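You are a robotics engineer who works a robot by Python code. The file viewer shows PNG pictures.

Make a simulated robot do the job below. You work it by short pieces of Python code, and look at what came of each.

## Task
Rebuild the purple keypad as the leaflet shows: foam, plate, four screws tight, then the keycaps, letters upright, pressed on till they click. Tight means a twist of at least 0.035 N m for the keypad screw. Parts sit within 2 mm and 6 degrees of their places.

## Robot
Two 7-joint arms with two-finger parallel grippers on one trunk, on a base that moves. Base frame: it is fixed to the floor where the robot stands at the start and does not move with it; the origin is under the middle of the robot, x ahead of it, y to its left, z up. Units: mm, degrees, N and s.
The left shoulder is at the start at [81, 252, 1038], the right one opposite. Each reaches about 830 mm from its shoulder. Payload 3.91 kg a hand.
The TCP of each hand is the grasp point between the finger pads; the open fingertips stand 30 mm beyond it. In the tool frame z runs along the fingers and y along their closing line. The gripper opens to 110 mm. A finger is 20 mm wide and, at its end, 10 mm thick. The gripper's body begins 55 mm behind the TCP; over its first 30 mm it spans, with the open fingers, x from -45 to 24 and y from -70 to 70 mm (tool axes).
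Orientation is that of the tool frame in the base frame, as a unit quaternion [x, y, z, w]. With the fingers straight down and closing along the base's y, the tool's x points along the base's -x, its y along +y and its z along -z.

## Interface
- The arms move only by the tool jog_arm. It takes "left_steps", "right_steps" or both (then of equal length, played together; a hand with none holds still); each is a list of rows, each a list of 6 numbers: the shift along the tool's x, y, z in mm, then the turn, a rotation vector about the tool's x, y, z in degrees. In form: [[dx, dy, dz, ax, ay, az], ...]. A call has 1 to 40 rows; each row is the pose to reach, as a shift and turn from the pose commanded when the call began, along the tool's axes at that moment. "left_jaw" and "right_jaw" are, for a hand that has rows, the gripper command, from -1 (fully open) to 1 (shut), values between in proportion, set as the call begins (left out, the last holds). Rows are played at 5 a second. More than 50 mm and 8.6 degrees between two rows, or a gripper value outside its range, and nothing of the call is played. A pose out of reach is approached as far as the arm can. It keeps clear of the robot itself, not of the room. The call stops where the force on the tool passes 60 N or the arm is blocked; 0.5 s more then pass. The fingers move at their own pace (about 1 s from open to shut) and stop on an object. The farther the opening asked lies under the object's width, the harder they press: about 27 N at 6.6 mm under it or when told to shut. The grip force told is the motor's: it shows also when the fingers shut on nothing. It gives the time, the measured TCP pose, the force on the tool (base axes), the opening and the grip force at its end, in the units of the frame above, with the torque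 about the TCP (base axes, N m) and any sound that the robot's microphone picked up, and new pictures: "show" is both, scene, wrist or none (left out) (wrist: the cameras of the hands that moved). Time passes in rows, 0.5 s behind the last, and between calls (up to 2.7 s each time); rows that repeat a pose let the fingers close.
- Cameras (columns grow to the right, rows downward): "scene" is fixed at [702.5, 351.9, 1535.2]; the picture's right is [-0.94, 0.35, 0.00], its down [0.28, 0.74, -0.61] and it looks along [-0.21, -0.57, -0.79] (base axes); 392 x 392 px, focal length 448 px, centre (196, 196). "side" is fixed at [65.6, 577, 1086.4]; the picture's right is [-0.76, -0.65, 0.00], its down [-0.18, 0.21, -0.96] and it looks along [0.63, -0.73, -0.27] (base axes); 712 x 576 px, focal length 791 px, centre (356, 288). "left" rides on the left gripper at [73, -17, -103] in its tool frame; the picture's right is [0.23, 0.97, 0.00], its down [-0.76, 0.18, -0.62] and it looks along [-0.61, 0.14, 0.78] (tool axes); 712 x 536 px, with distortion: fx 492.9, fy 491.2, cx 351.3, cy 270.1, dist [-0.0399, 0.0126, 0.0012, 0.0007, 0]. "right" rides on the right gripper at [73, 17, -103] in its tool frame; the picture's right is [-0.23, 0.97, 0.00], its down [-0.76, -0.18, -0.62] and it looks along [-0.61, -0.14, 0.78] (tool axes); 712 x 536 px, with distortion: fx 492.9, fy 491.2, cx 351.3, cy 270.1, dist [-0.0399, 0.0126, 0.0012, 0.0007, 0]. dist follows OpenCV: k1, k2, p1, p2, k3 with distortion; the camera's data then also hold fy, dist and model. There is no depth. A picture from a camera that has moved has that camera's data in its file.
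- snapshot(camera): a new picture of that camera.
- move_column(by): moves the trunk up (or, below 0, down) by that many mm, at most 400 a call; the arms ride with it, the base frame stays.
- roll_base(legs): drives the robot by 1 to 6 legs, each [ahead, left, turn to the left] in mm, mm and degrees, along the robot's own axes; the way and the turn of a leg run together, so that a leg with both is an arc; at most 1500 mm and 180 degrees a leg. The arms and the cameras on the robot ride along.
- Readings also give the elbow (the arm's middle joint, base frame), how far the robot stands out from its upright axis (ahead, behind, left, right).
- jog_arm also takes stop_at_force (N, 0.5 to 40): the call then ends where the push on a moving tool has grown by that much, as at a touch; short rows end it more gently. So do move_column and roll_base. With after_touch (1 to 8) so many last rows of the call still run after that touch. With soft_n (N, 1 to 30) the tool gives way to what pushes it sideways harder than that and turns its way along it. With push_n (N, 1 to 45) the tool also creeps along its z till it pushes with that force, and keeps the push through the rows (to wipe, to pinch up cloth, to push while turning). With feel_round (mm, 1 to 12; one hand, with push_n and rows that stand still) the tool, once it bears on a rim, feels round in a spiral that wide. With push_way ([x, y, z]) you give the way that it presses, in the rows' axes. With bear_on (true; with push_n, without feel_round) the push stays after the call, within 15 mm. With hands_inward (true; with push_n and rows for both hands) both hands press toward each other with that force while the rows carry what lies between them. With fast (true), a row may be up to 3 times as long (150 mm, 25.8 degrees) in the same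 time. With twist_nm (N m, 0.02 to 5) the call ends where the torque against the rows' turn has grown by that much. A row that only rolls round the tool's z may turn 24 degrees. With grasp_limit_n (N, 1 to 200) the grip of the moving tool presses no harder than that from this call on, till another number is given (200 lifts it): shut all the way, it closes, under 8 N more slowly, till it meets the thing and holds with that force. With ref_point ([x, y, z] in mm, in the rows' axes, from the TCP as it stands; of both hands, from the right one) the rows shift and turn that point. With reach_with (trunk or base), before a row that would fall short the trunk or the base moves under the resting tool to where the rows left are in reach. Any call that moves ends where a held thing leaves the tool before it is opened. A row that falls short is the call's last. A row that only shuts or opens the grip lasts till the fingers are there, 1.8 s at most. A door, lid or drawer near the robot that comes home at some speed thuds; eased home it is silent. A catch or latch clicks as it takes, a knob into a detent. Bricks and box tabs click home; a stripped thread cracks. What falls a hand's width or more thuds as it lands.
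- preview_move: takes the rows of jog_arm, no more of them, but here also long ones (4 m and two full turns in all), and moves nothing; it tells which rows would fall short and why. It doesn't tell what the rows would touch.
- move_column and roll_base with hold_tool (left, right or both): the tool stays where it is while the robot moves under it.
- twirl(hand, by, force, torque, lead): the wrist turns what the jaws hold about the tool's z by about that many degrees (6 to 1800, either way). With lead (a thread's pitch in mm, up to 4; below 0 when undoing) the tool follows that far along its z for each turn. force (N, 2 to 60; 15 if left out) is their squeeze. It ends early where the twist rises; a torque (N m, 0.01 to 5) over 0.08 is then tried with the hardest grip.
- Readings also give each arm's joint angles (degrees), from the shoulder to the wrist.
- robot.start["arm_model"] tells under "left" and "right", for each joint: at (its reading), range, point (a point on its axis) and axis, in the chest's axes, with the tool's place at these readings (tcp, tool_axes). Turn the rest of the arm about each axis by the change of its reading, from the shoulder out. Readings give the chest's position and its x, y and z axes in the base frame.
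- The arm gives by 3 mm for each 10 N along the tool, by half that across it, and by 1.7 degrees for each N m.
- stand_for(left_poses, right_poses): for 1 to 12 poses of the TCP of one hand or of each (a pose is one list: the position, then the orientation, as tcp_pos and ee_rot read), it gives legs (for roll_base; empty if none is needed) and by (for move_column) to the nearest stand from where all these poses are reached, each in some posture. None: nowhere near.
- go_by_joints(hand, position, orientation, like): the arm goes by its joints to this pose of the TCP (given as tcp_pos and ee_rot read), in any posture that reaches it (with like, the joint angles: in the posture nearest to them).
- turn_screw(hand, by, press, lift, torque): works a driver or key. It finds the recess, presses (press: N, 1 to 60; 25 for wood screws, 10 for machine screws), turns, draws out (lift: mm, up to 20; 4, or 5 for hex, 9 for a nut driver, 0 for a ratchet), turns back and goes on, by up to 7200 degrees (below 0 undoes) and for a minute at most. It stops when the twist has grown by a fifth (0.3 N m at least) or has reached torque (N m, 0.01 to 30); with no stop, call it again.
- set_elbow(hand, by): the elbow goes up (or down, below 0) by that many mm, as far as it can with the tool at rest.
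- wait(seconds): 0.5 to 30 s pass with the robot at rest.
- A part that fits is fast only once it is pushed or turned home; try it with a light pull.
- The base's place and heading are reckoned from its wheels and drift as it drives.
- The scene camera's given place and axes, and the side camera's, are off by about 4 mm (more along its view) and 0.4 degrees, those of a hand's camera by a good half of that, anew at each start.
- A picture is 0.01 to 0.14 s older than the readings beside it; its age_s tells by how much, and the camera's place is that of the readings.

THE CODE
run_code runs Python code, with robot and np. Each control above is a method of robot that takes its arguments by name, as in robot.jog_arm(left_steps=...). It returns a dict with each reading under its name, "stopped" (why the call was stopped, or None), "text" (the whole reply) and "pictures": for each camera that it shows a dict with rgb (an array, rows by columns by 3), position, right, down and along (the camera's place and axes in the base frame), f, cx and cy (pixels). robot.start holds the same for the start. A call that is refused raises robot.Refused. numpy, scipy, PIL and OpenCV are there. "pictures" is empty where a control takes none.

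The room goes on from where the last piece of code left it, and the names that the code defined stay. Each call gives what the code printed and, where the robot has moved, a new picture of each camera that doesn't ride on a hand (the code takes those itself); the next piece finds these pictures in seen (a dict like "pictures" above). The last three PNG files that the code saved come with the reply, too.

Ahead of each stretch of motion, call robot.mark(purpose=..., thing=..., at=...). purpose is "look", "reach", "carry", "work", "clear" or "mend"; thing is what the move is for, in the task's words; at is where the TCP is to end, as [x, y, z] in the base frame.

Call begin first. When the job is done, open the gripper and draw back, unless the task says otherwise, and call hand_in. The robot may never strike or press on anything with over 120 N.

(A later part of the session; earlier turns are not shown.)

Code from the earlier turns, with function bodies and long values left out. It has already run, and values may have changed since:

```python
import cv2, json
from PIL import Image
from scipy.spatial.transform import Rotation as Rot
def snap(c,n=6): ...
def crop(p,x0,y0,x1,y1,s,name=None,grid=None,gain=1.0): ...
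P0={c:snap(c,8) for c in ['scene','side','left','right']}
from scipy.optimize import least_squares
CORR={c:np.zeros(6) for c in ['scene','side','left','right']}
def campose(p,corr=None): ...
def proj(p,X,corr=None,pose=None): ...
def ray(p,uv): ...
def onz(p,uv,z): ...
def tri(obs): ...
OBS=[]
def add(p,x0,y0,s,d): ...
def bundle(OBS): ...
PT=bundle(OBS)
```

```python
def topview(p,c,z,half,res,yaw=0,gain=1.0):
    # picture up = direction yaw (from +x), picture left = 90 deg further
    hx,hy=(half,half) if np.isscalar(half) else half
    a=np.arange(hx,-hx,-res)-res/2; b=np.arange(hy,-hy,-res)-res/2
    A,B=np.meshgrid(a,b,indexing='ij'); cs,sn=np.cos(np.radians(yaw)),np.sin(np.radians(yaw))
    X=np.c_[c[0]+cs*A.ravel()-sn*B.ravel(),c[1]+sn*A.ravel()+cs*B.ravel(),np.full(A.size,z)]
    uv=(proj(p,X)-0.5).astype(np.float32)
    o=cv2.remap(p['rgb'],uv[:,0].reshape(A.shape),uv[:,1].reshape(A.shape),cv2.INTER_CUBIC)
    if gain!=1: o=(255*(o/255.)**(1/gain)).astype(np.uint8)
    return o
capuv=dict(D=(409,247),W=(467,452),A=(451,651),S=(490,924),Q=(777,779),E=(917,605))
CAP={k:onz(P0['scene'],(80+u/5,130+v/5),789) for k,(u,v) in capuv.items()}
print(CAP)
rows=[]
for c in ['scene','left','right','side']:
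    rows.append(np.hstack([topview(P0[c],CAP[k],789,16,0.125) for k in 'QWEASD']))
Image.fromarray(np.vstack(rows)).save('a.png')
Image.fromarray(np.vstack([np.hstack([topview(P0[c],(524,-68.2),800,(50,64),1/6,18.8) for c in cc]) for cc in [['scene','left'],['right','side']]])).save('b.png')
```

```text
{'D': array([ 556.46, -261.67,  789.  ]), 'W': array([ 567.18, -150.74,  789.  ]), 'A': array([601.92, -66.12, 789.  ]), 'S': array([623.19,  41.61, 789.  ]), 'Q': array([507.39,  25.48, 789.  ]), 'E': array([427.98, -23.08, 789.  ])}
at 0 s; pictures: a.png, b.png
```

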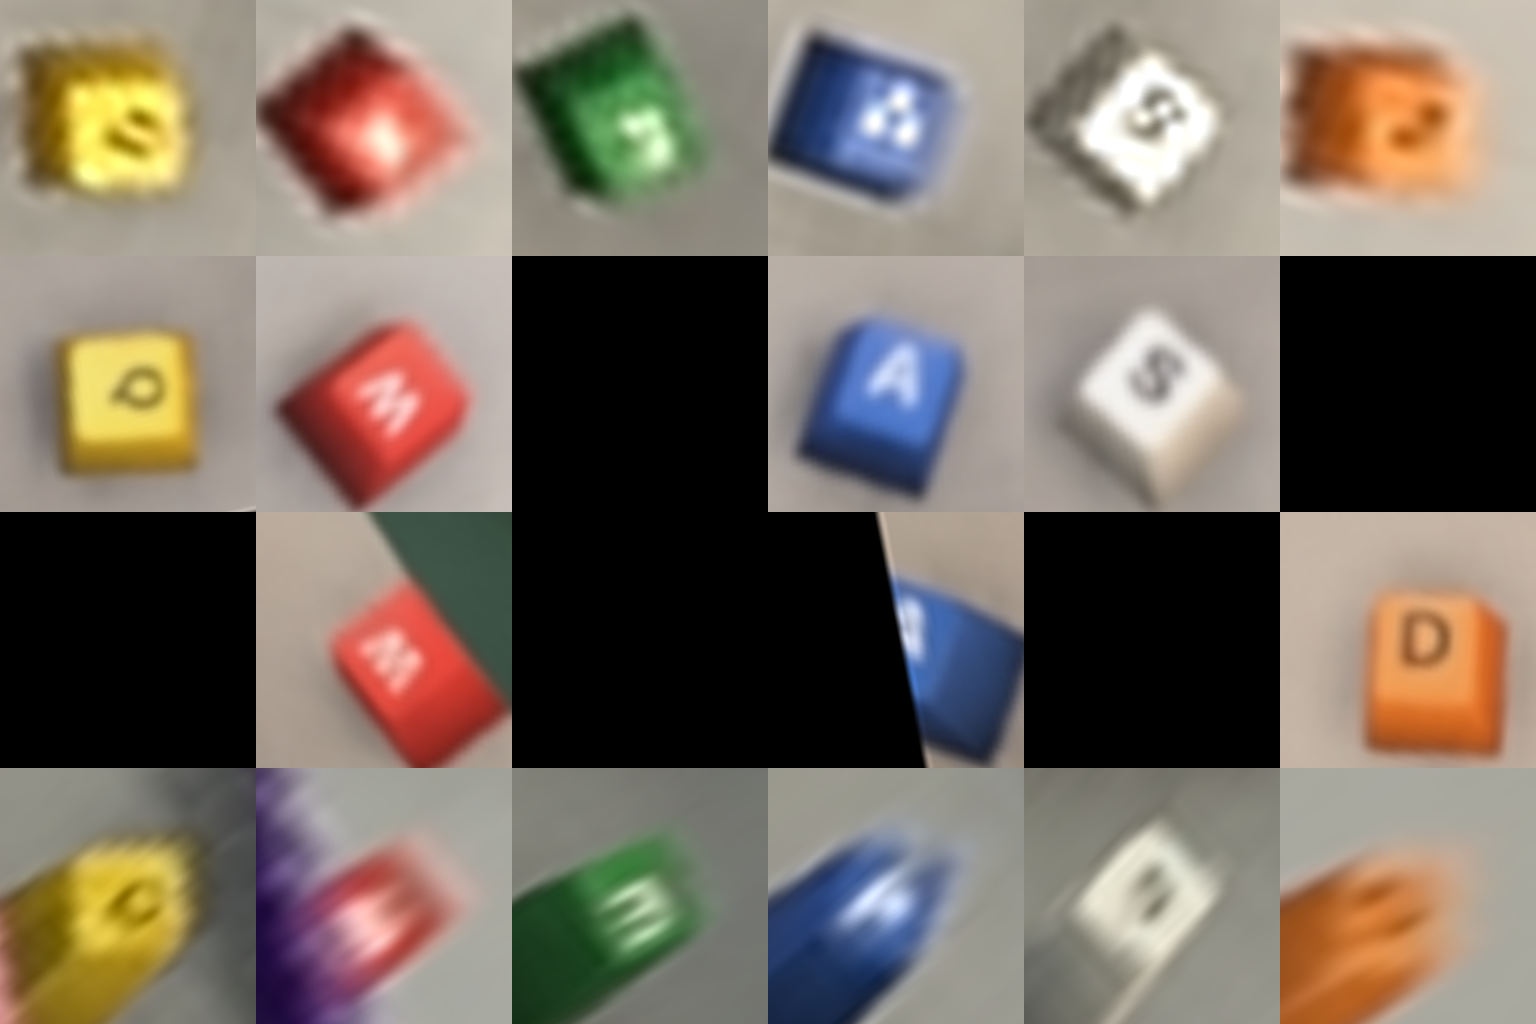

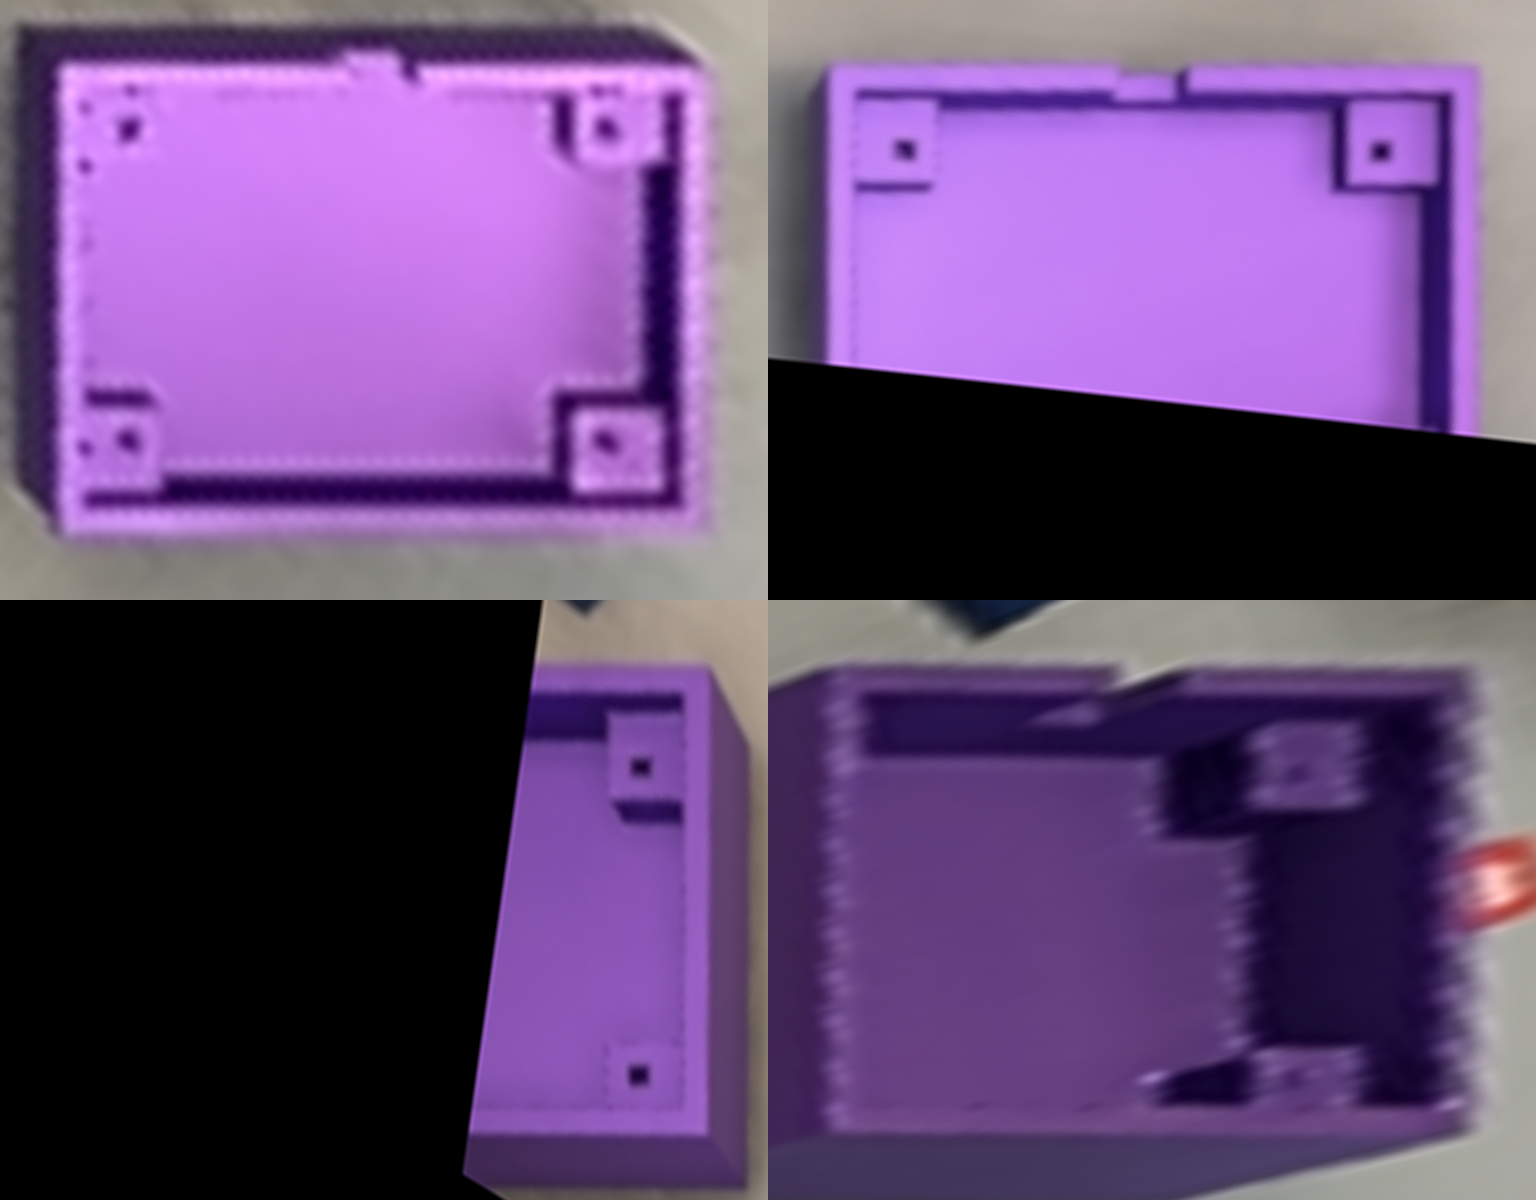

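```python
ST=dict(robot.start)
def upd(r):
    for k,v in r.items():
        if k!='pictures': ST[k]=v
    return r
def pose(h,s=None):
    s=s or ST
    return np.array(s[h+'_tcp_pos'],float),Rot.from_quat(s[h+'_ee_rot']).as_matrix()
def Rz(a): return Rot.from_euler('z',a,degrees=True).as_matrix()
def Rd(yaw): return Rz(yaw)@np.diag([-1.,1,-1])
def yawof(R): return np.degrees(np.arctan2(-R[0,1],R[1,1]))
print(type(ST['left_ee_rot']),repr(ST['left_ee_rot']),[float(x) for x in ST['left_ee_rot']],[float(x) for x in ST['left_tcp_pos']])
r=robot.snapshot(camera='left'); print(r.keys(), r['text'])
def overlay(p,x0,y0,x1,y1,s,segs=(),pts=(),name=None,gain=1.0,grid=20):
    c=crop(p,x0,y0,x1,y1,s,None,grid,gain).copy()
    for a,b in segs:
        uv=(proj(p,np.linspace(a,b,8))-[x0,y0])*s-0.5
        cv2.polylines(c,[np.round(uv*16).astype(np.int32)],False,(0,255,0),1,cv2.LINE_AA,4)
    for a in pts:
        uv=(proj(p,np.array(a,float))-[x0,y0])*s-0.5
        cv2.drawMarker(c,tuple(np.round(uv).astype(int).tolist()),(255,0,0),cv2.MARKER_CROSS,11,1)
    if name: Image.fromarray(c).save(name)
    return c
def fingersegs(h,op=None,s=None):
    t,R=pose(h,s); op=(s or ST)[h+'_opening'] if op is None else op; S=[]
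    for g in (-1,1):
        q=[t+R@np.array([x,g*op/2,z]) for x,z in [(10,-10),(10,30),(-10,30),(-10,-10)]]
        S+=list(zip(q[:-1],q[1:]))
    return S
for h in ['left','right']:
    t,R=pose(h); p=P0[h]; cp,cR=campose(p,np.zeros(6))
    with np.printoptions(precision=4): print(h,R.T@(cp-t),'\n',R.T@cR)
    overlay(p,0,90,712,420,2.2,fingersegs(h),name=h+'.png',gain=1.6)
```

```text
<class 'list'> [0.0, 1.0, 0.001, 0.0] [0.0, 1.0, 0.001, 0.0] [493.7, 45.8, 1090.3]
dict_keys(['stopped', 'text', 'taken', 'pictures']) taken
left [  72.2     -18.1956 -102.2366] 
 [[ 0.2269 -0.7618 -0.6068]
 [ 0.9739  0.1788  0.1397]
 [ 0.0021 -0.6226  0.7825]]
right [  75.194    17.1    -103.0506] 
 [[-0.2299 -0.7616 -0.6059]
 [ 0.9732 -0.179  -0.1443]
 [ 0.0015 -0.6228  0.7824]]
at 0 s; pictures: left.png, right.png
```

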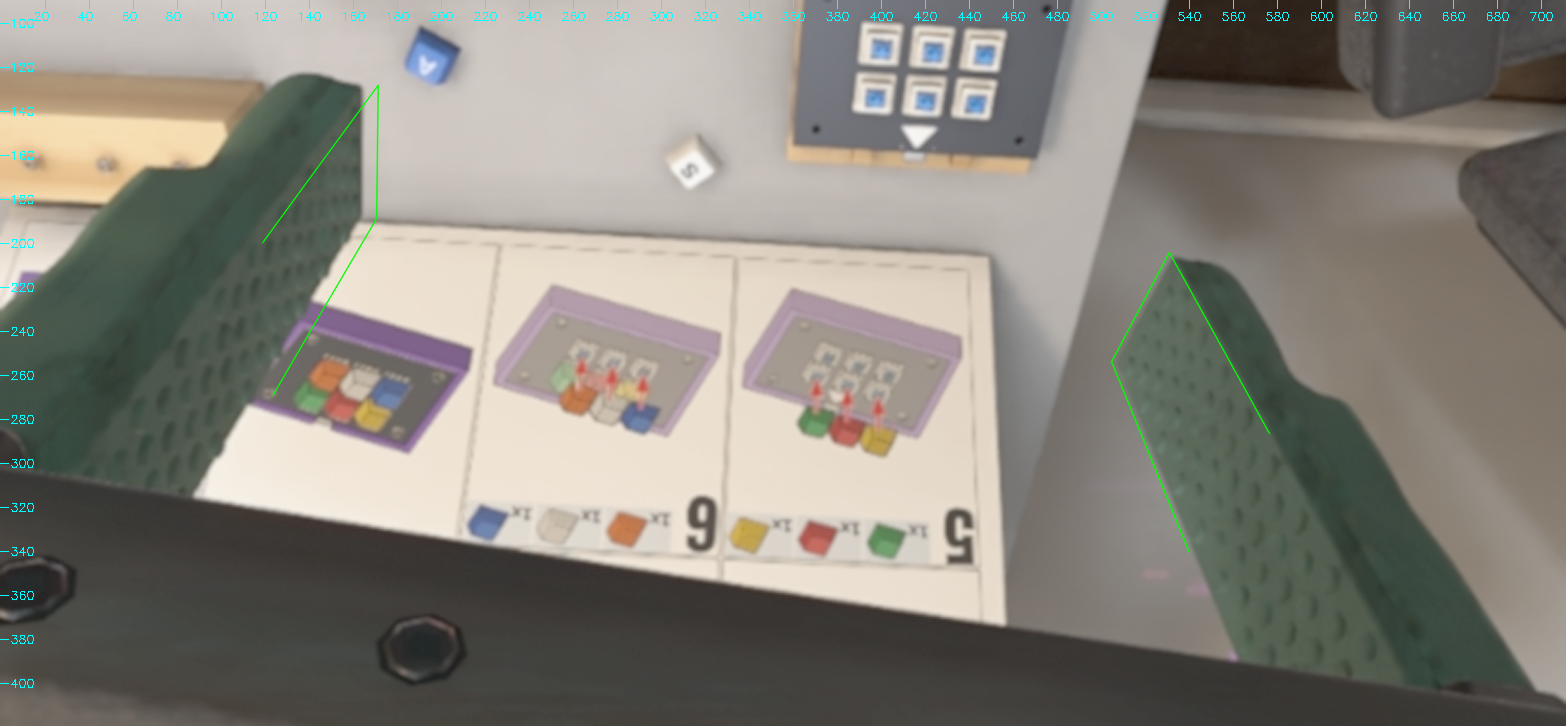

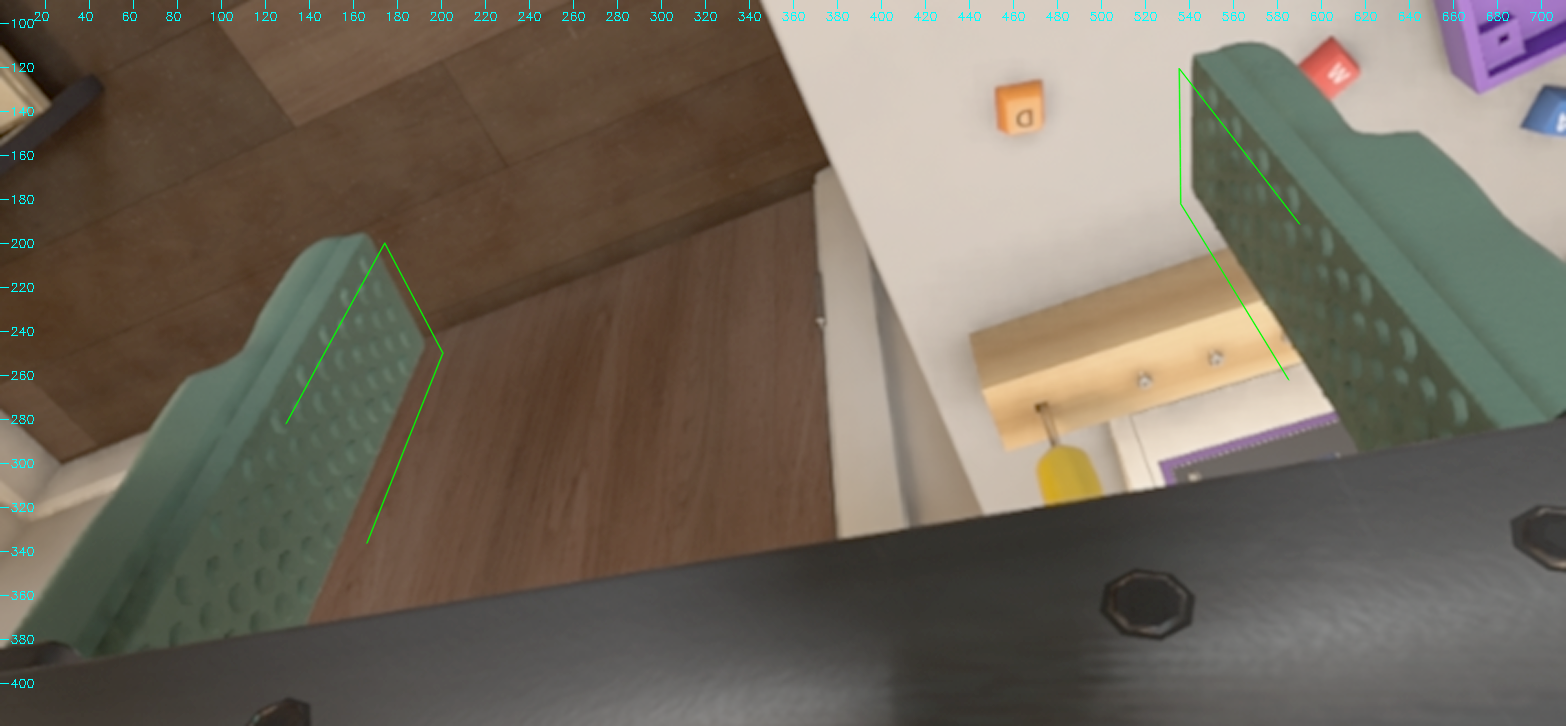

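```python
def row(h,pos,R,base=None):
    t,R0=pose(h) if base is None else base
    return [float(v) for v in np.r_[R0.T@(np.array(pos,float)-t),np.degrees(Rot.from_matrix(R0.T@R).as_rotvec())]]
def prev(h,ps):
    r=robot.preview_move(**{h+'_steps':[row(h,p[:3],Rd(p[3])) for p in ps]}); print(h,ps,'\n  ',r['text']); return r
r=prev('left',[(464,104,880,10),(464,104,826,10),(524,-68,860,19),(524,-68,830,19),(558,121,860,10),(558,121,828,10)])
print(r.keys())
prev('left',[(507,25,860,-88),(507,25,815,-88),(524,-68,850,19)])
prev('left',[(428,-23,860,-70),(428,-23,815,-155),(524,-68,850,-70),(524,-68,850,19)])
prev('left',[(567,-150,860,60),(567,-150,815,128),(524,-68,850,19)])
prev('right',[(649,-150,880,10),(649,-150,850,10),(536,-22,835,19),(486,-39,835,19),(671,-273,980,10),(671,-273,900,10)])
prev('right',[(486,-39,940,0),(486,-39,940,90),(486,-39,940,0),(486,-39,940,-90)])
```

```text
left [(464, 104, 880, 10), (464, 104, 826, 10), (524, -68, 860, 19), (524, -68, 830, 19), (558, 121, 860, 10), (558, 121, 828, 10)] 
   every row is in reach
dict_keys(['stopped', 'text', 'every row is in reach', 'pictures'])
left [(507, 25, 860, -88), (507, 25, 815, -88), (524, -68, 850, 19)] 
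   left hand would fall short: row 1, 2, 3 (row 1: joint 7 at its end (1 is at the shoulder); short by 47.0 mm and 18.0 degrees; another posture of the arm reaches the last pose; with reach_with the robot looks for a place from which the rows are in reach)
left [(428, -23, 860, -70), (428, -23, 815, -155), (524, -68, 850, -70), (524, -68, 850, 19)] 
   left hand would fall short: row 2, 3 (row 2: joint 7 at its end (1 is at the shoulder); short by 37.0 mm and 70.0 degrees; another posture of the arm reaches the last pose; with reach_with the robot looks for a place from which the rows are in reach)
left [(567, -150, 860, 60), (567, -150, 815, 128), (524, -68, 850, 19)] 
   left hand would fall short: row 1, 2, 3 (row 1: the arm would meet the robot's body; short by 65.0 mm and 13.0 degrees; another posture of the arm reaches the last pose; with reach_with the robot looks for a place from which the rows are in reach)
right [(649, -150, 880, 10), (649, -150, 850, 10), (536, -22, 835, 19), (486, -39, 835, 19), (671, -273, 980, 10), (671, -273, 900, 10)] 
   right hand would fall short: row 1, 2, 3, 4, 5, 6 (row 1: joint 2 at its end (1 is at the shoulder); short by 86.0 mm and 2.0 degrees; another posture of the arm reaches the last pose; with reach_with the robot looks for a place from which the rows are in reach)
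right [(486, -39, 940, 0), (486, -39, 940, 90), (486, -39, 940, 0), (486, -39, 940, -90)] 
   right hand would fall short: row 1, 2, 3, 4 (row 1: joint 2 at its end (1 is at the shoulder); short by 91.0 mm and 0.0 degrees; the last pose is in reach with the trunk moved by -100.0 mm; with reach_with the robot looks for a place from which the rows are in reach)
at 0 s; pictures: scene, side
```

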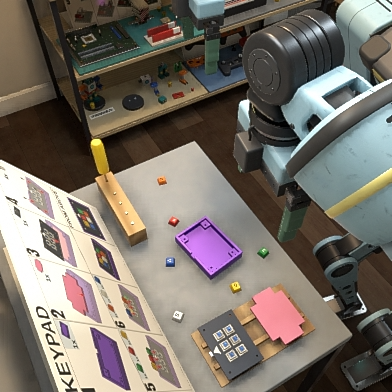

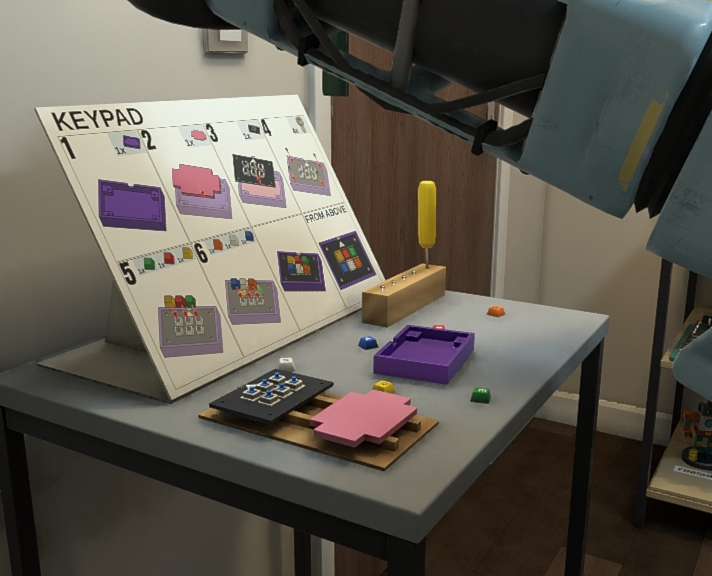

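```python
from scipy.spatial.transform import Slerp
MOUNT={}
for h in ['left','right']:
    t,R=pose(h); cp,cR=campose(P0[h],np.zeros(6)); MOUNT[h]=(R.T@(cp-t),R.T@cR); P0[h]['st']=dict(ST)
def path(h,wps,v=180,w=38,rad=25,start=None,nmin=2):
    t,R=pose(h) if start is None else start
    Ps=[t]+[np.array(p[:3],float) for p in wps]
    Rs=[R]+[(Rd(p[3]) if np.isscalar(p[3]) else p[3]) for p in wps]
    L=np.array([max(np.linalg.norm(Ps[i+1]-Ps[i]),np.degrees(Rot.from_matrix(Rs[i].T@Rs[i+1]).magnitude())*0.5,1e-3) for i in range(len(wps))])
    S=np.r_[0,np.cumsum(L)]; s=np.linspace(0,S[-1],800)
    X=np.array([np.interp(s,S,[p[k] for p in Ps]) for k in range(3)]).T
    for i in range(1,len(Ps)-1):
        r=min(rad,L[i-1]*.5,L[i]*.5); m=np.abs(s-S[i])<=r; u=((s[m]-S[i]+r)/(2*r))[:,None]
        a=Ps[i]+(Ps[i-1]-Ps[i])*r/L[i-1]; b=Ps[i]+(Ps[i+1]-Ps[i])*r/L[i]
        X[m]=(1-u)**2*a+2*u*(1-u)*Ps[i]+u*u*b
    sl=Slerp(S,Rot.from_matrix(Rs)); Q=sl(np.clip(s,0,S[-1]))
    dt=np.maximum(np.linalg.norm(np.diff(X,axis=0),axis=1)/v,np.degrees((Q[:-1].inv()*Q[1:]).magnitude())/w)+1e-9
    T=np.r_[0,np.cumsum(dt)]; n=max(nmin,int(np.ceil((T[-1]+0.4)*5)))
    sp=np.minimum(1,np.minimum(np.arange(1,n+1),np.arange(n,0,-1))/3.); c=np.cumsum(sp)/sp.sum()
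    si=np.clip(np.interp(c*T[-1],T,s),0,S[-1])
    return [(np.array([np.interp(x,s,X[:,k]) for k in range(3)]),sl([x])[0].as_matrix()) for x in si]
def jaw(op): return float(np.clip(1-2*op/110.,-1,1))
def rep(r,h):
    t,R=pose(h); print(f"t={ST['time_s']} {h} pos",t,'yaw %.2f'%yawof(R),'tilt',np.degrees(R[:2,2]),'F',ST[h+'_force'],'T',ST[h+'_torque'],'op',ST[h+'_opening'],'gf',ST[h+'_grasp_force'],'q',ST[h+'_joint angles'],'stopped:',r['stopped'])
    known=('time_s','left_','right_','trunk','robot x','stands','chest')
    for l in r['text'].split('\n'):
        if not l.startswith(known) or 'mean' in l: print('   |',l)
def go(h,wps,op=None,v=180,w=38,rad=25,hold=0,nmin=2,**kw):
    rows=[row(h,p,R) for p,R in path(h,wps,v,w,rad,nmin=nmin)]; rows+=[rows[-1]]*hold
    a={h+'_steps':rows}; a.update(kw)
    if op is not None: a[h+'_jaw']=jaw(op)
    r=upd(robot.jog_arm(**a)); rep(r,h); return r
PICS=[]
def look(c,n=5):
    p=snap(c,n); p['cam']=c; p['st']=dict(ST); PICS.append(p); return p
fc=np.mean([PT[k] for k in PT if k[0]=='f'],axis=0); print(fc)
robot.mark(purpose='reach',thing='foam',at=[463.8,104.4,826])
r=go('left',[(fc[0],fc[1],900,10.1),(fc[0],fc[1],862,10.1)])
print(r['text'])
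L1=look('left'); crop(L1,0,0,712,400,2.2,'a.png',grid=20)
```

```text
[463.78 104.45 798.91]
t=2.3 left pos [463.2 102.5 859.5] yaw 9.87 tilt [ 0.13 -0.22] F [-0.6, -0.1, 0.1] T [-0.01, 0.01, -0.02] op 110.2 gf 0.2 q [128.4, 31.6, -93.2, 111.4, -86.6, 87.6, -90.4] stopped: None
   | left joints allow a turn about the tool's z of: [80.0, -260.0]
time_s: 2.3
left_tcp_pos: [463.2, 102.5, 859.5]
left_ee_rot: [-0.086, 0.996, -0.002, 0.001]
left_force: [-0.6, -0.1, 0.1]
left_torque: [-0.01, 0.01, -0.02]
left_opening: 110.2
left_grasp_force: 0.2
left_joint angles: [128.4, 31.6, -93.2, 111.4, -86.6, 87.6, -90.4]
left_elbow: [378.9, 398.8, 1059.0]
right_tcp_pos: [445.4, -331.8, 1058.7]
right_ee_rot: [0.0, 1.0, 0.0, 0.001]
right_force: [-0.4, 0.0, 0.2]
right_torque: [-0.05, 0.01, -0.01]
right_opening: 109.9
right_grasp_force: 0.0
right_joint angles: [14.4, 131.2, 34.5, 107.1, 129.3, -86.6, 35.4]
right_elbow: [180.5, -493.3, 1244.1]
left joints allow a turn about the tool's z of: [80.0, -260.0]
trunk travel left (down, up): [-299.0, 215.0]
robot x, y, heading: [-2.3, -0.8, 0.2]
stands out: [511.0, 316.0, 462.0, 572.0]
chest position: [64.4, -0.3, 1048.3]
chest axes: [[0.8321, 0.0, -0.5546], [0.0, 1.0, 0.0], [0.5546, 0.0, 0.8321]]
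at 2 s; pictures: scene, side, a.png
```

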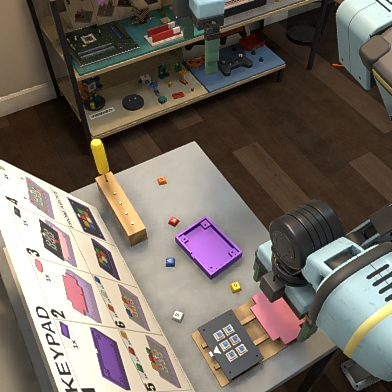

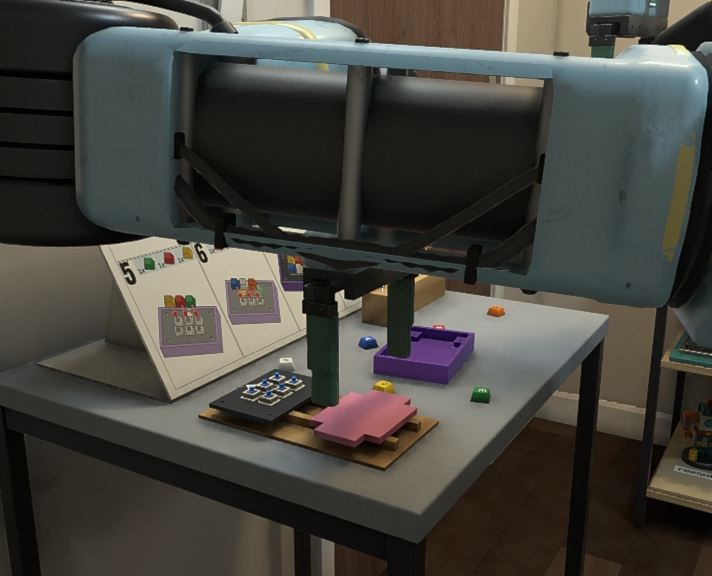

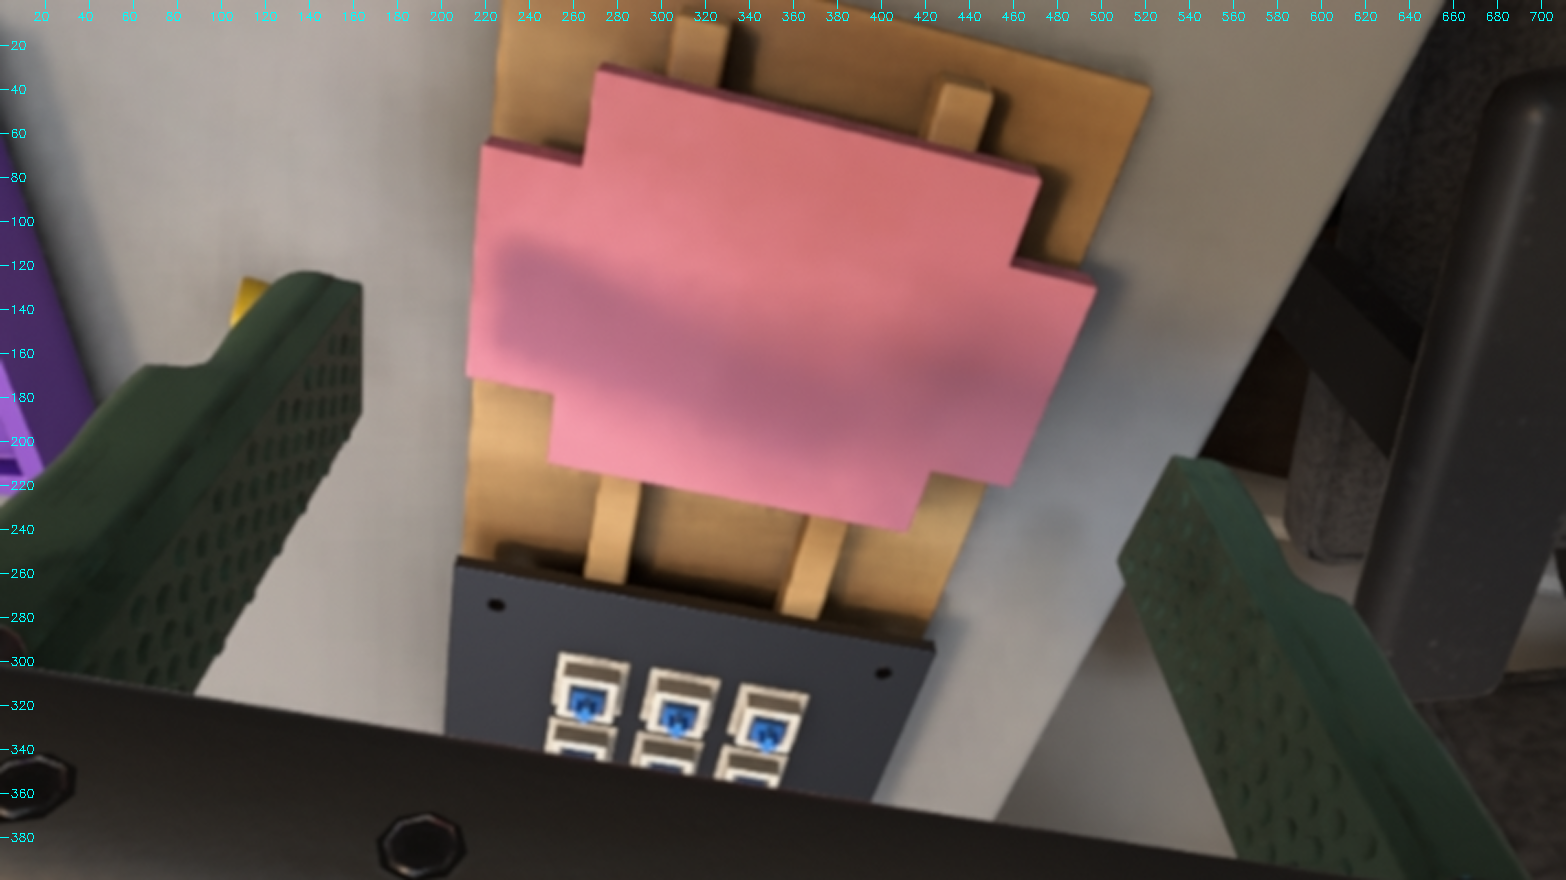

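```python
def toolpose(p):
    cp,cR=campose({k:v for k,v in p.items() if k!='adj'},np.zeros(6)); m,mR=MOUNT[p['cam']]; R=cR@mR.T; return cp-R@m,R
print(toolpose(L1)[0])
L1=look('left'); print(toolpose(L1)[0],yawof(toolpose(L1)[1]))
S1=look('side')
overlay(S1,280,260,440,450,6,fingersegs('left'),name='a.png',gain=1.5,grid=10)
crop(L1,110,10,370,290,5,'b.png',grid=20,gain=1.3)
crop(L1,340,10,600,310,5,'c.png',grid=20,gain=1.3)
```

```text
[463.68 104.56 862.66]
[463.68 104.56 862.66] 9.934559701265808
at 2 s; pictures: a.png, b.png, c.png
```

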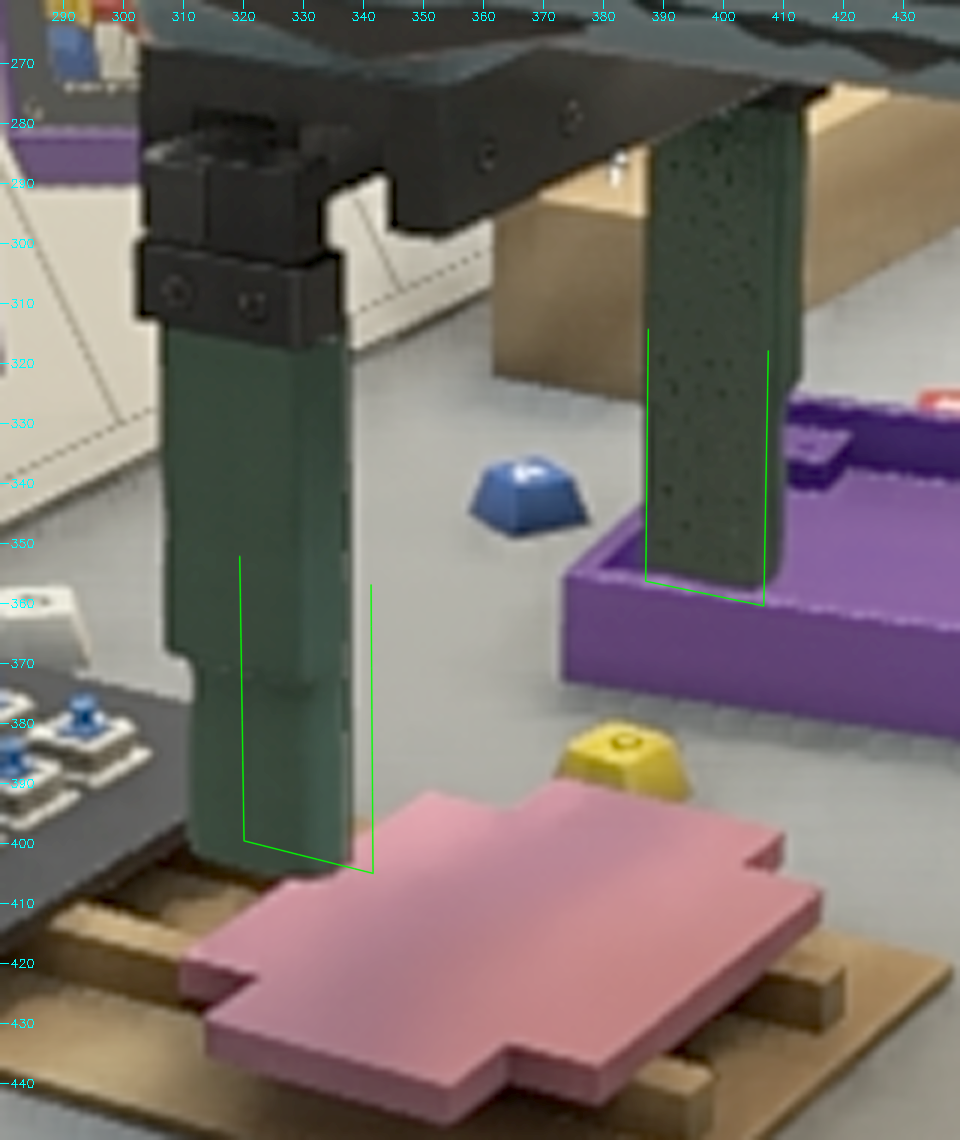

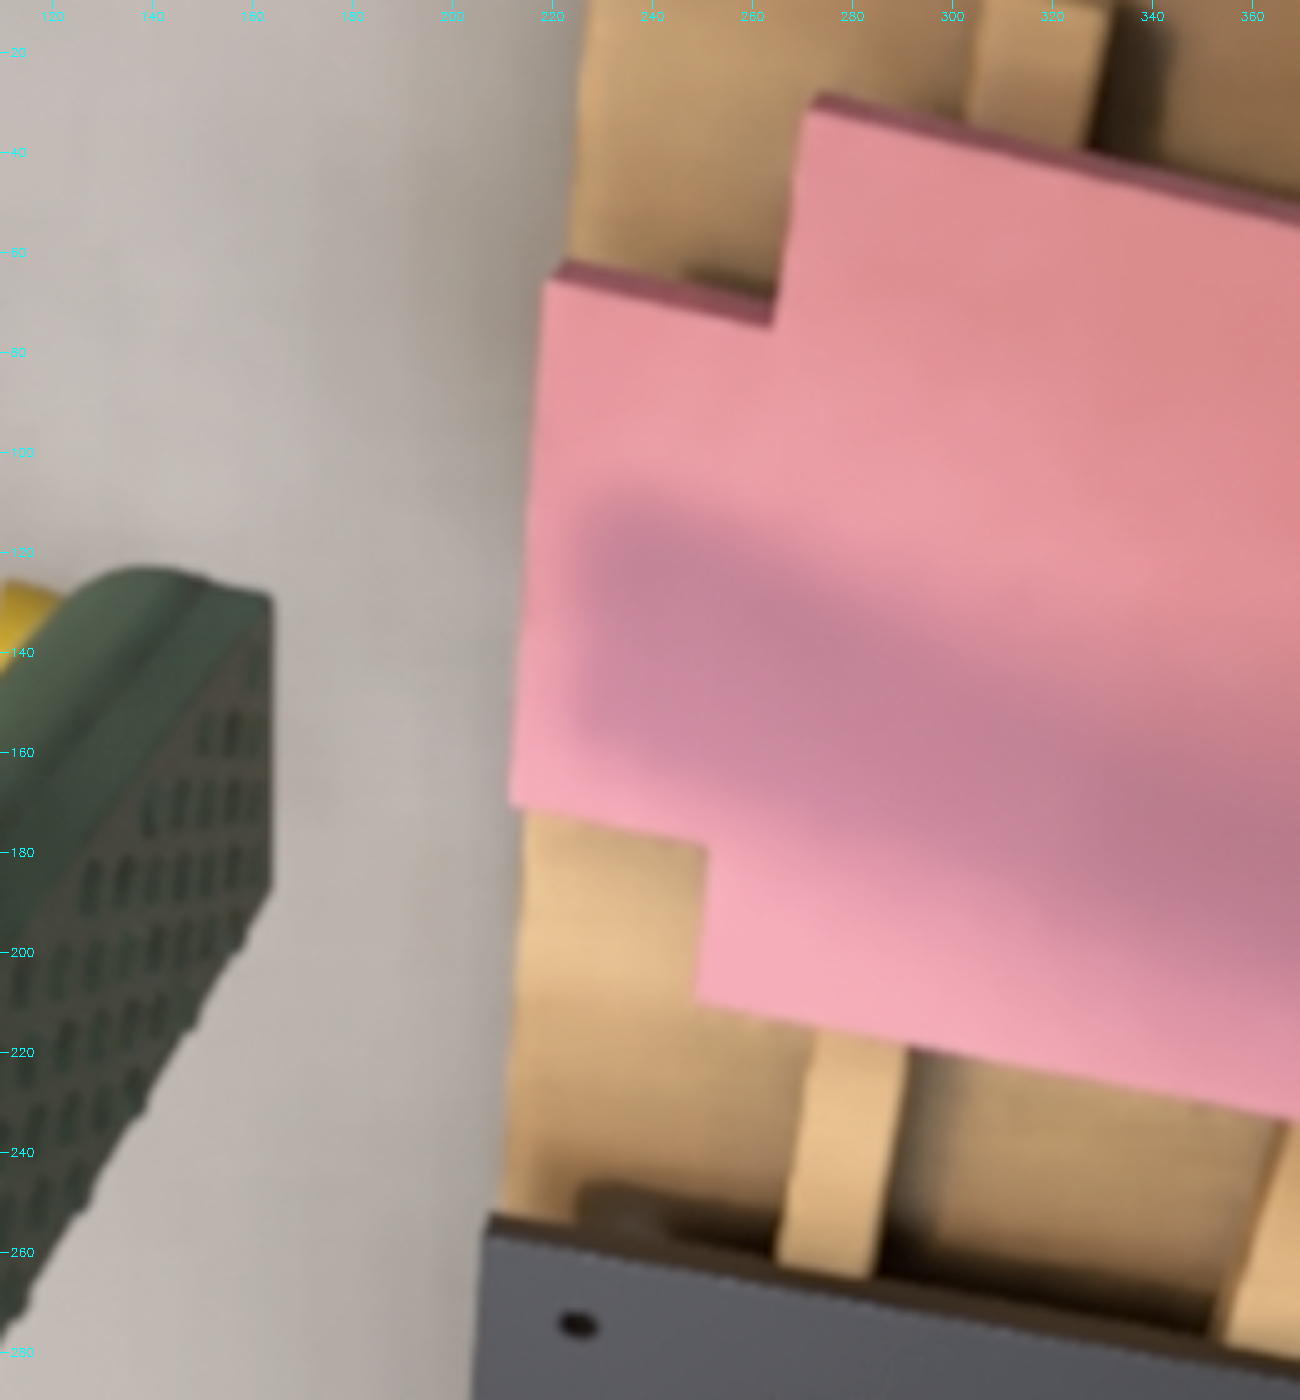

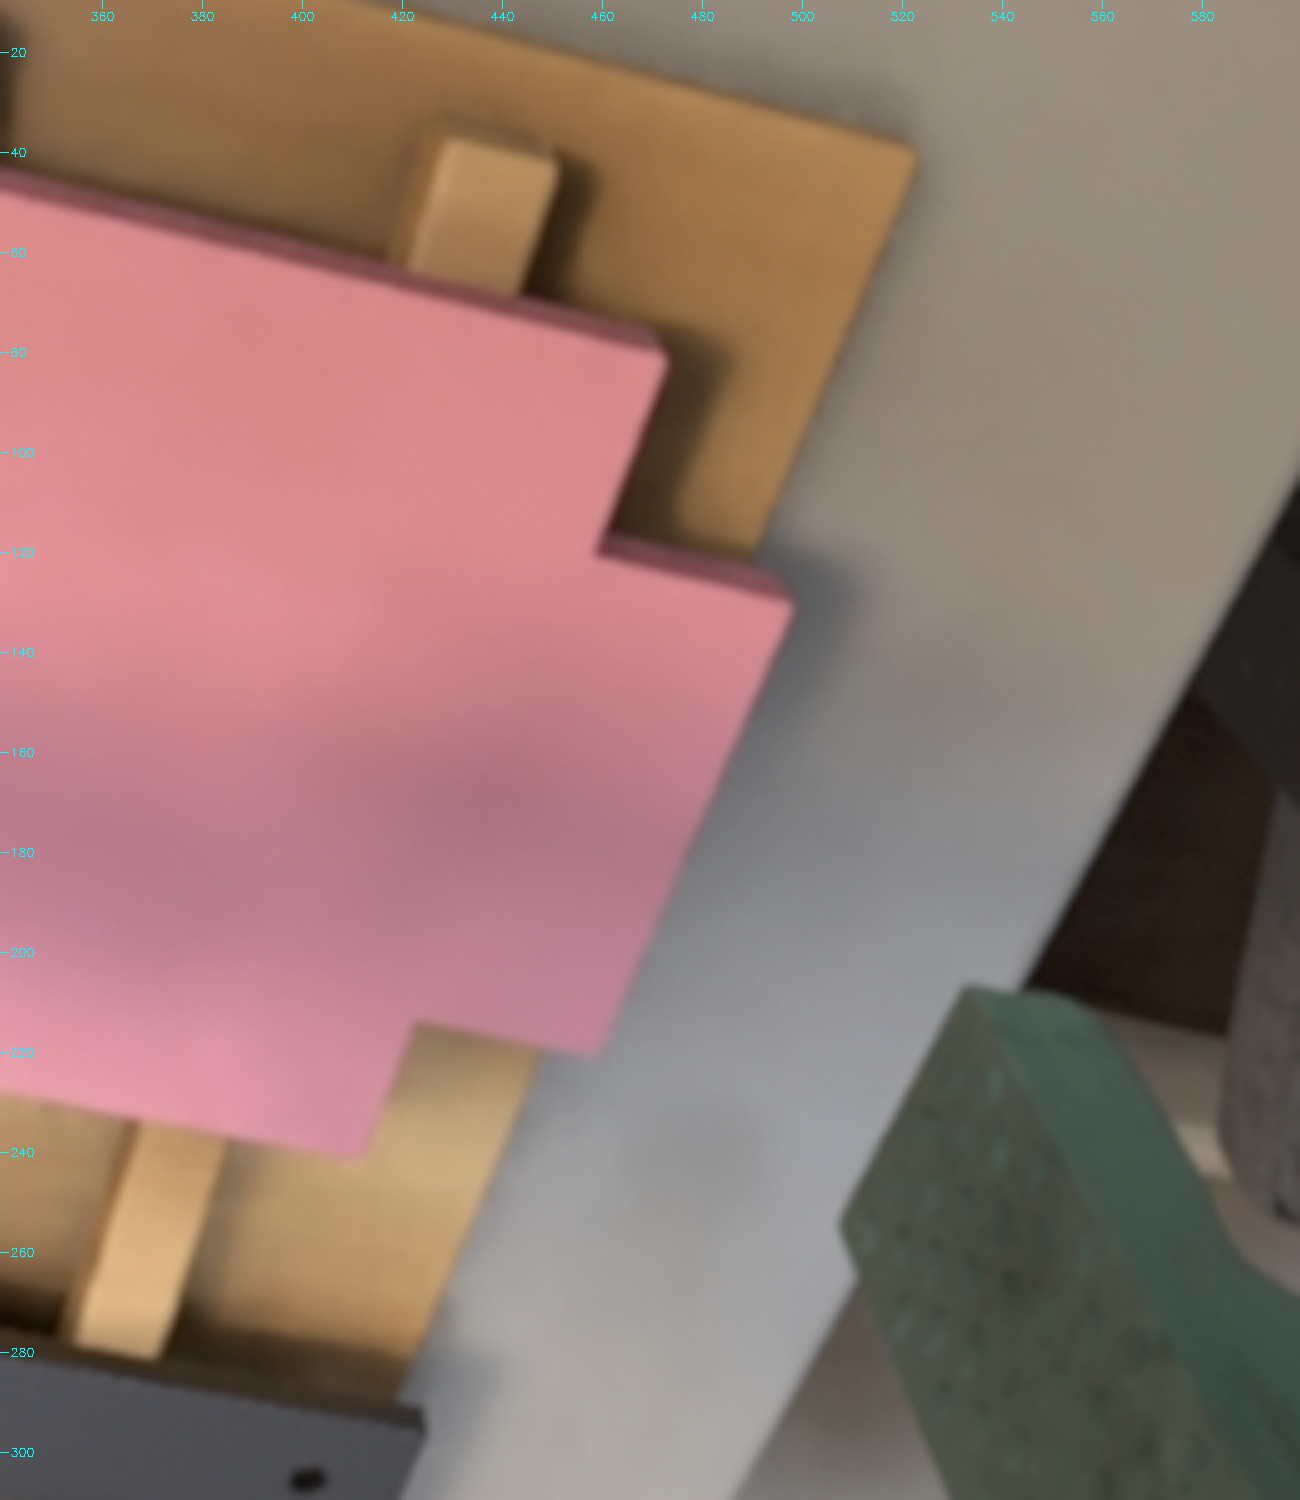

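```python
CUR={}
def pose(h,s=None):
    p=robot.snapshot(camera=h)['pictures'][h]; p['cam']=h; return toolpose(p)
def fingersegs(p,op=None,tp=None):
    h=p['cam']; t,R=toolpose(p) if tp is None else tp; op=p['st'][h+'_opening'] if op is None else op; S=[]
    for g in (-1,1):
        q=[t+R@np.array([x,g*(op/2+FING[1]),z]) for x,z in [(FING[0],10),(FING[0],FING[2]),(-FING[0],FING[2]),(-FING[0],10)]]
        S+=list(zip(q[:-1],q[1:]))
    return S
def go(h,wps,op=None,v=180,w=38,rad=25,hold=0,nmin=2,base=None,**kw):
    b=pose(h) if base is None else base
    rows=[row(h,p,R,b) for p,R in path(h,wps,v,w,rad,start=b,nmin=nmin)]; rows+=[rows[-1]]*hold
    a={h+'_steps':rows}; a.update(kw)
    if op is not None: a[h+'_jaw']=jaw(op)
    r=upd(robot.jog_arm(**a)); rep(r,h); return r
add(L1,110,10,5,dict(fN_R=(806,107),fR_N=(546,278),fR_F=(509,804),fF_R=(696,1000),pNR=(486,1233),phNR=(578,1324.5)))
add(L1,340,10,5,dict(fN_L=(669,356),fL_N=(796,603),fL_F=(598,1058),fF_L=(360,1161),pNL=(428,1434),phNL=(307.5,1480),tNL=(919,153)))
FOBS=[]
def addf(h,op,x0,y0,s,d):
    for (sx,sy),(X,Y) in d.items(): FOBS.append((h,op,sx,sy,np.array([x0+X/s,y0+Y/s])))
addf('left',110,110,10,5,{(1,-1):(273,595),(-1,-1):(273,888)})
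addf('left',110,340,10,5,{(1,1):(966,983),(-1,1):(838,1224)})
addf('right',110,420,0,4,{(1,1):(488,459),(-1,1):(487,706)})
addf('right',110,0,90,2.2,{(1,-1):(366,233),(-1,-1):(425,345)})
FING=np.array([10,0,30.])
def bundle(OBS,extra=None,sigp=(0.2,0.04)):
    global FING
    names=sorted({k for k,_,_ in OBS if sum(o[0]==k for o in OBS)>1})
    X0=np.array([tri([(p,uv) for k,p,uv in OBS if k==n]) for n in names])
    cams=['scene','side','left','right']
    sig={'scene':[2.5,2.5,5,.25,.25,.25],'side':[2.5,2.5,5,.25,.25,.25],'left':[1.5,1.5,2.5,.15,.15,.15],'right':[1.5,1.5,2.5,.15,.15,.15]}
    pics={id(p):p for _,p,_ in OBS}; hp=[i for i,p in pics.items() if p['cam'] in MOUNT]
    grp={i:([names.index(k) for k,p,uv in OBS if id(p)==i and k in names],np.array([uv for k,p,uv in OBS if id(p)==i and k in names])) for i in pics}
    n0=27+6*len(hp); tp={h:toolpose(P0[h]) for h in MOUNT}
    def res(v):
        X=v[n0:].reshape(-1,3); r=[]; F=v[24:27]
        for h,op,sx,sy,uv in FOBS:
            j=cams.index(h); r.append((proj(P0[h],tp[h][0]+tp[h][1]@np.array([sx*F[0],sy*(op/2+F[1]),F[2]]),v[6*j:6*j+6])-uv)/0.5)
        for i,p in pics.items():
            j=cams.index(p['cam']); k=v[6*j:6*j+6]
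            if i in hp: a=v[27+6*hp.index(i):][:6]; k=k+a; r.append(a/np.repeat(sigp,3))
            r.append(((proj(p,X[grp[i][0]],k)-grp[i][1])/0.35).ravel())
        for j,c in enumerate(cams): r.append(v[6*j:6*j+6]/sig[c])
        r.append((F-[10,0,30])/[.5,.5,.7])
        if extra: r.append(extra(dict(zip(names,X))))
        return np.concatenate(r)
    s=least_squares(res,np.r_[np.concatenate([CORR[c] for c in cams]),FING,np.zeros(6*len(hp)),X0.ravel()],loss='soft_l1')
    for j,c in enumerate(cams): CORR[c]=s.x[6*j:6*j+6]; print(c,CORR[c])
    FING=s.x[24:27]; print('FING',FING,'fres',s.fun[:2*len(FOBS)]*.5); print(s.x[27:n0].reshape(-1,6))
    print('rms',np.sqrt(np.mean(s.fun**2)),np.abs(s.fun).max())
    return dict(zip(names,s.x[n0:].reshape(-1,3)))
def flat(D):
    r=[]
    for g in (['cFL','cFR','cNL','cNR'],['hFL','hFR','hNR','hNL'],[k for k in D if k[0]=='f'],[k for k in D if k[0]=='p'],['s1','s2','s3','s4'],['bFL','bFR','bNL','bNR','dh'],[k for k in D if k[:2] in('bb','cb')],[k for k in D if k[0]=='t']):
        z=np.array([D[k][2] for k in g if k in D]); r.append((z-z.mean())/0.1)
    return np.concatenate(r)
PT=bundle(OBS,flat)
for k,v in PT.items(): print(k,v)
```

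```text
scene [-0.94 -1.08  5.54  0.23 -0.07 -0.05]
side [ 0.49  1.11  1.41  0.2  -0.19 -0.02]
left [ 1.84 -1.11 -1.58  0.12 -0.05 -0.01]
right [-0.77  3.43  3.39  0.15  0.53  0.11]
FING [ 9.77  1.25 29.93] fres [ 0.12 -0.6  -0.    0.29  0.13 -0.1  -0.12  0.3  -0.05  0.16 -0.03 -0.08  0.2   0.39 -0.24 -0.44]
[[ 0.05  0.03 -0.11 -0.    0.01  0.01]
 [ 0.04 -0.02 -0.05  0.01  0.02  0.01]
 [-0.12 -0.03  0.14  0.01 -0.02 -0.02]]
rms 0.6438394913145805 3.500057178303983
bFL [ 661.22 -125.06  821.3 ]
bFR [ 689.6  -286.79  821.32]
bNL [ 626.33 -131.21  821.31]
bNR [ 654.36 -292.91  821.33]
bbFL [ 660.59 -124.79  782.71]
bbNL [ 626.29 -131.18  782.71]
bbNR [ 654.13 -292.34  782.71]
cFL [542.79  -4.22 802.32]
cFR [ 577.26 -105.61  802.33]
cNL [469.22 -29.15 802.35]
cNR [ 503.93 -130.85  802.31]
cbFL [542.95  -4.8  782.74]
cbNR [ 504.33 -130.28  782.73]
dh [ 668.83 -270.44  821.3 ]
dtop [ 669.82 -266.15  938.14]
fF_L [490.49 142.64 800.85]
fF_R [501.84  77.26 800.88]
fL_F [474.18 155.17 800.88]
fL_N [435.94 148.47 800.87]
fN_L [424.79 131.36 800.84]
fN_R [436.22  65.61 800.86]
fR_F [490.83  59.83 800.84]
fR_N [452.63  53.19 800.84]
hFL [535.17 -21.22 796.78]
hFR [560.76 -97.1  796.77]
hNR [ 511.66 -113.74  796.78]
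pFL [582.37 174.34 798.82]
pFR [598.98  78.83 798.8 ]
pNL [516.21 162.87 798.78]
pNR [532.73  67.07 798.78]
phFL [576.85 164.13 798.8 ]
phFR [590.48  85.47 798.8 ]
phNL [525.57 155.42 798.84]
phNR [539.34  76.7  798.81]
s1 [ 647.64 -147.96  825.21]
s2 [ 651.46 -174.81  825.2 ]
s3 [ 656.42 -202.7   825.2 ]
s4 [ 661.32 -230.09  825.21]
tFL [594.81 177.73 785.24]
tFR [612.2   79.34 785.23]
tNL [408.99 145.1  785.23]
tNR [426.    47.31 785.23]
at 2 s; pictures: none, as the robot has not moved
```

```python
fc=np.mean([PT[k] for k in PT if k[0]=='f'],axis=0); print(fc)
robot.mark(purpose='reach',thing='foam',at=[fc[0],fc[1],827.5])
r=go('left',[(fc[0],fc[1],827.5,9.9)],op=103,v=60)
L2=look('left'); S2=look('side'); print(toolpose(L2)[0])
overlay(L2,100,30,620,330,3,fingersegs(L2),[PT[k] for k in PT if k[0] in 'fp'],name='a.png')
overlay(S2,290,350,440,460,8,fingersegs(L2),name='b.png',gain=1.5,grid=10)
```

```text
[463.37 104.19 800.86]
t=3.6 left pos [462.17 103.32 826.4 ] yaw 9.97 tilt [-0.27  0.11] F [0.2, 0.7, -0.2] T [0.01, -0.01, 0.02] op 102.8 gf 0.1 q [124.9, 31.2, -95.3, 111.1, -90.4, 85.3, -90.2] stopped: None
   | left joints allow a turn about the tool's z of: [80.0, -260.0]
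[462.17 103.32 826.4 ]
at 4 s; pictures: scene, side, a.png, b.png
```

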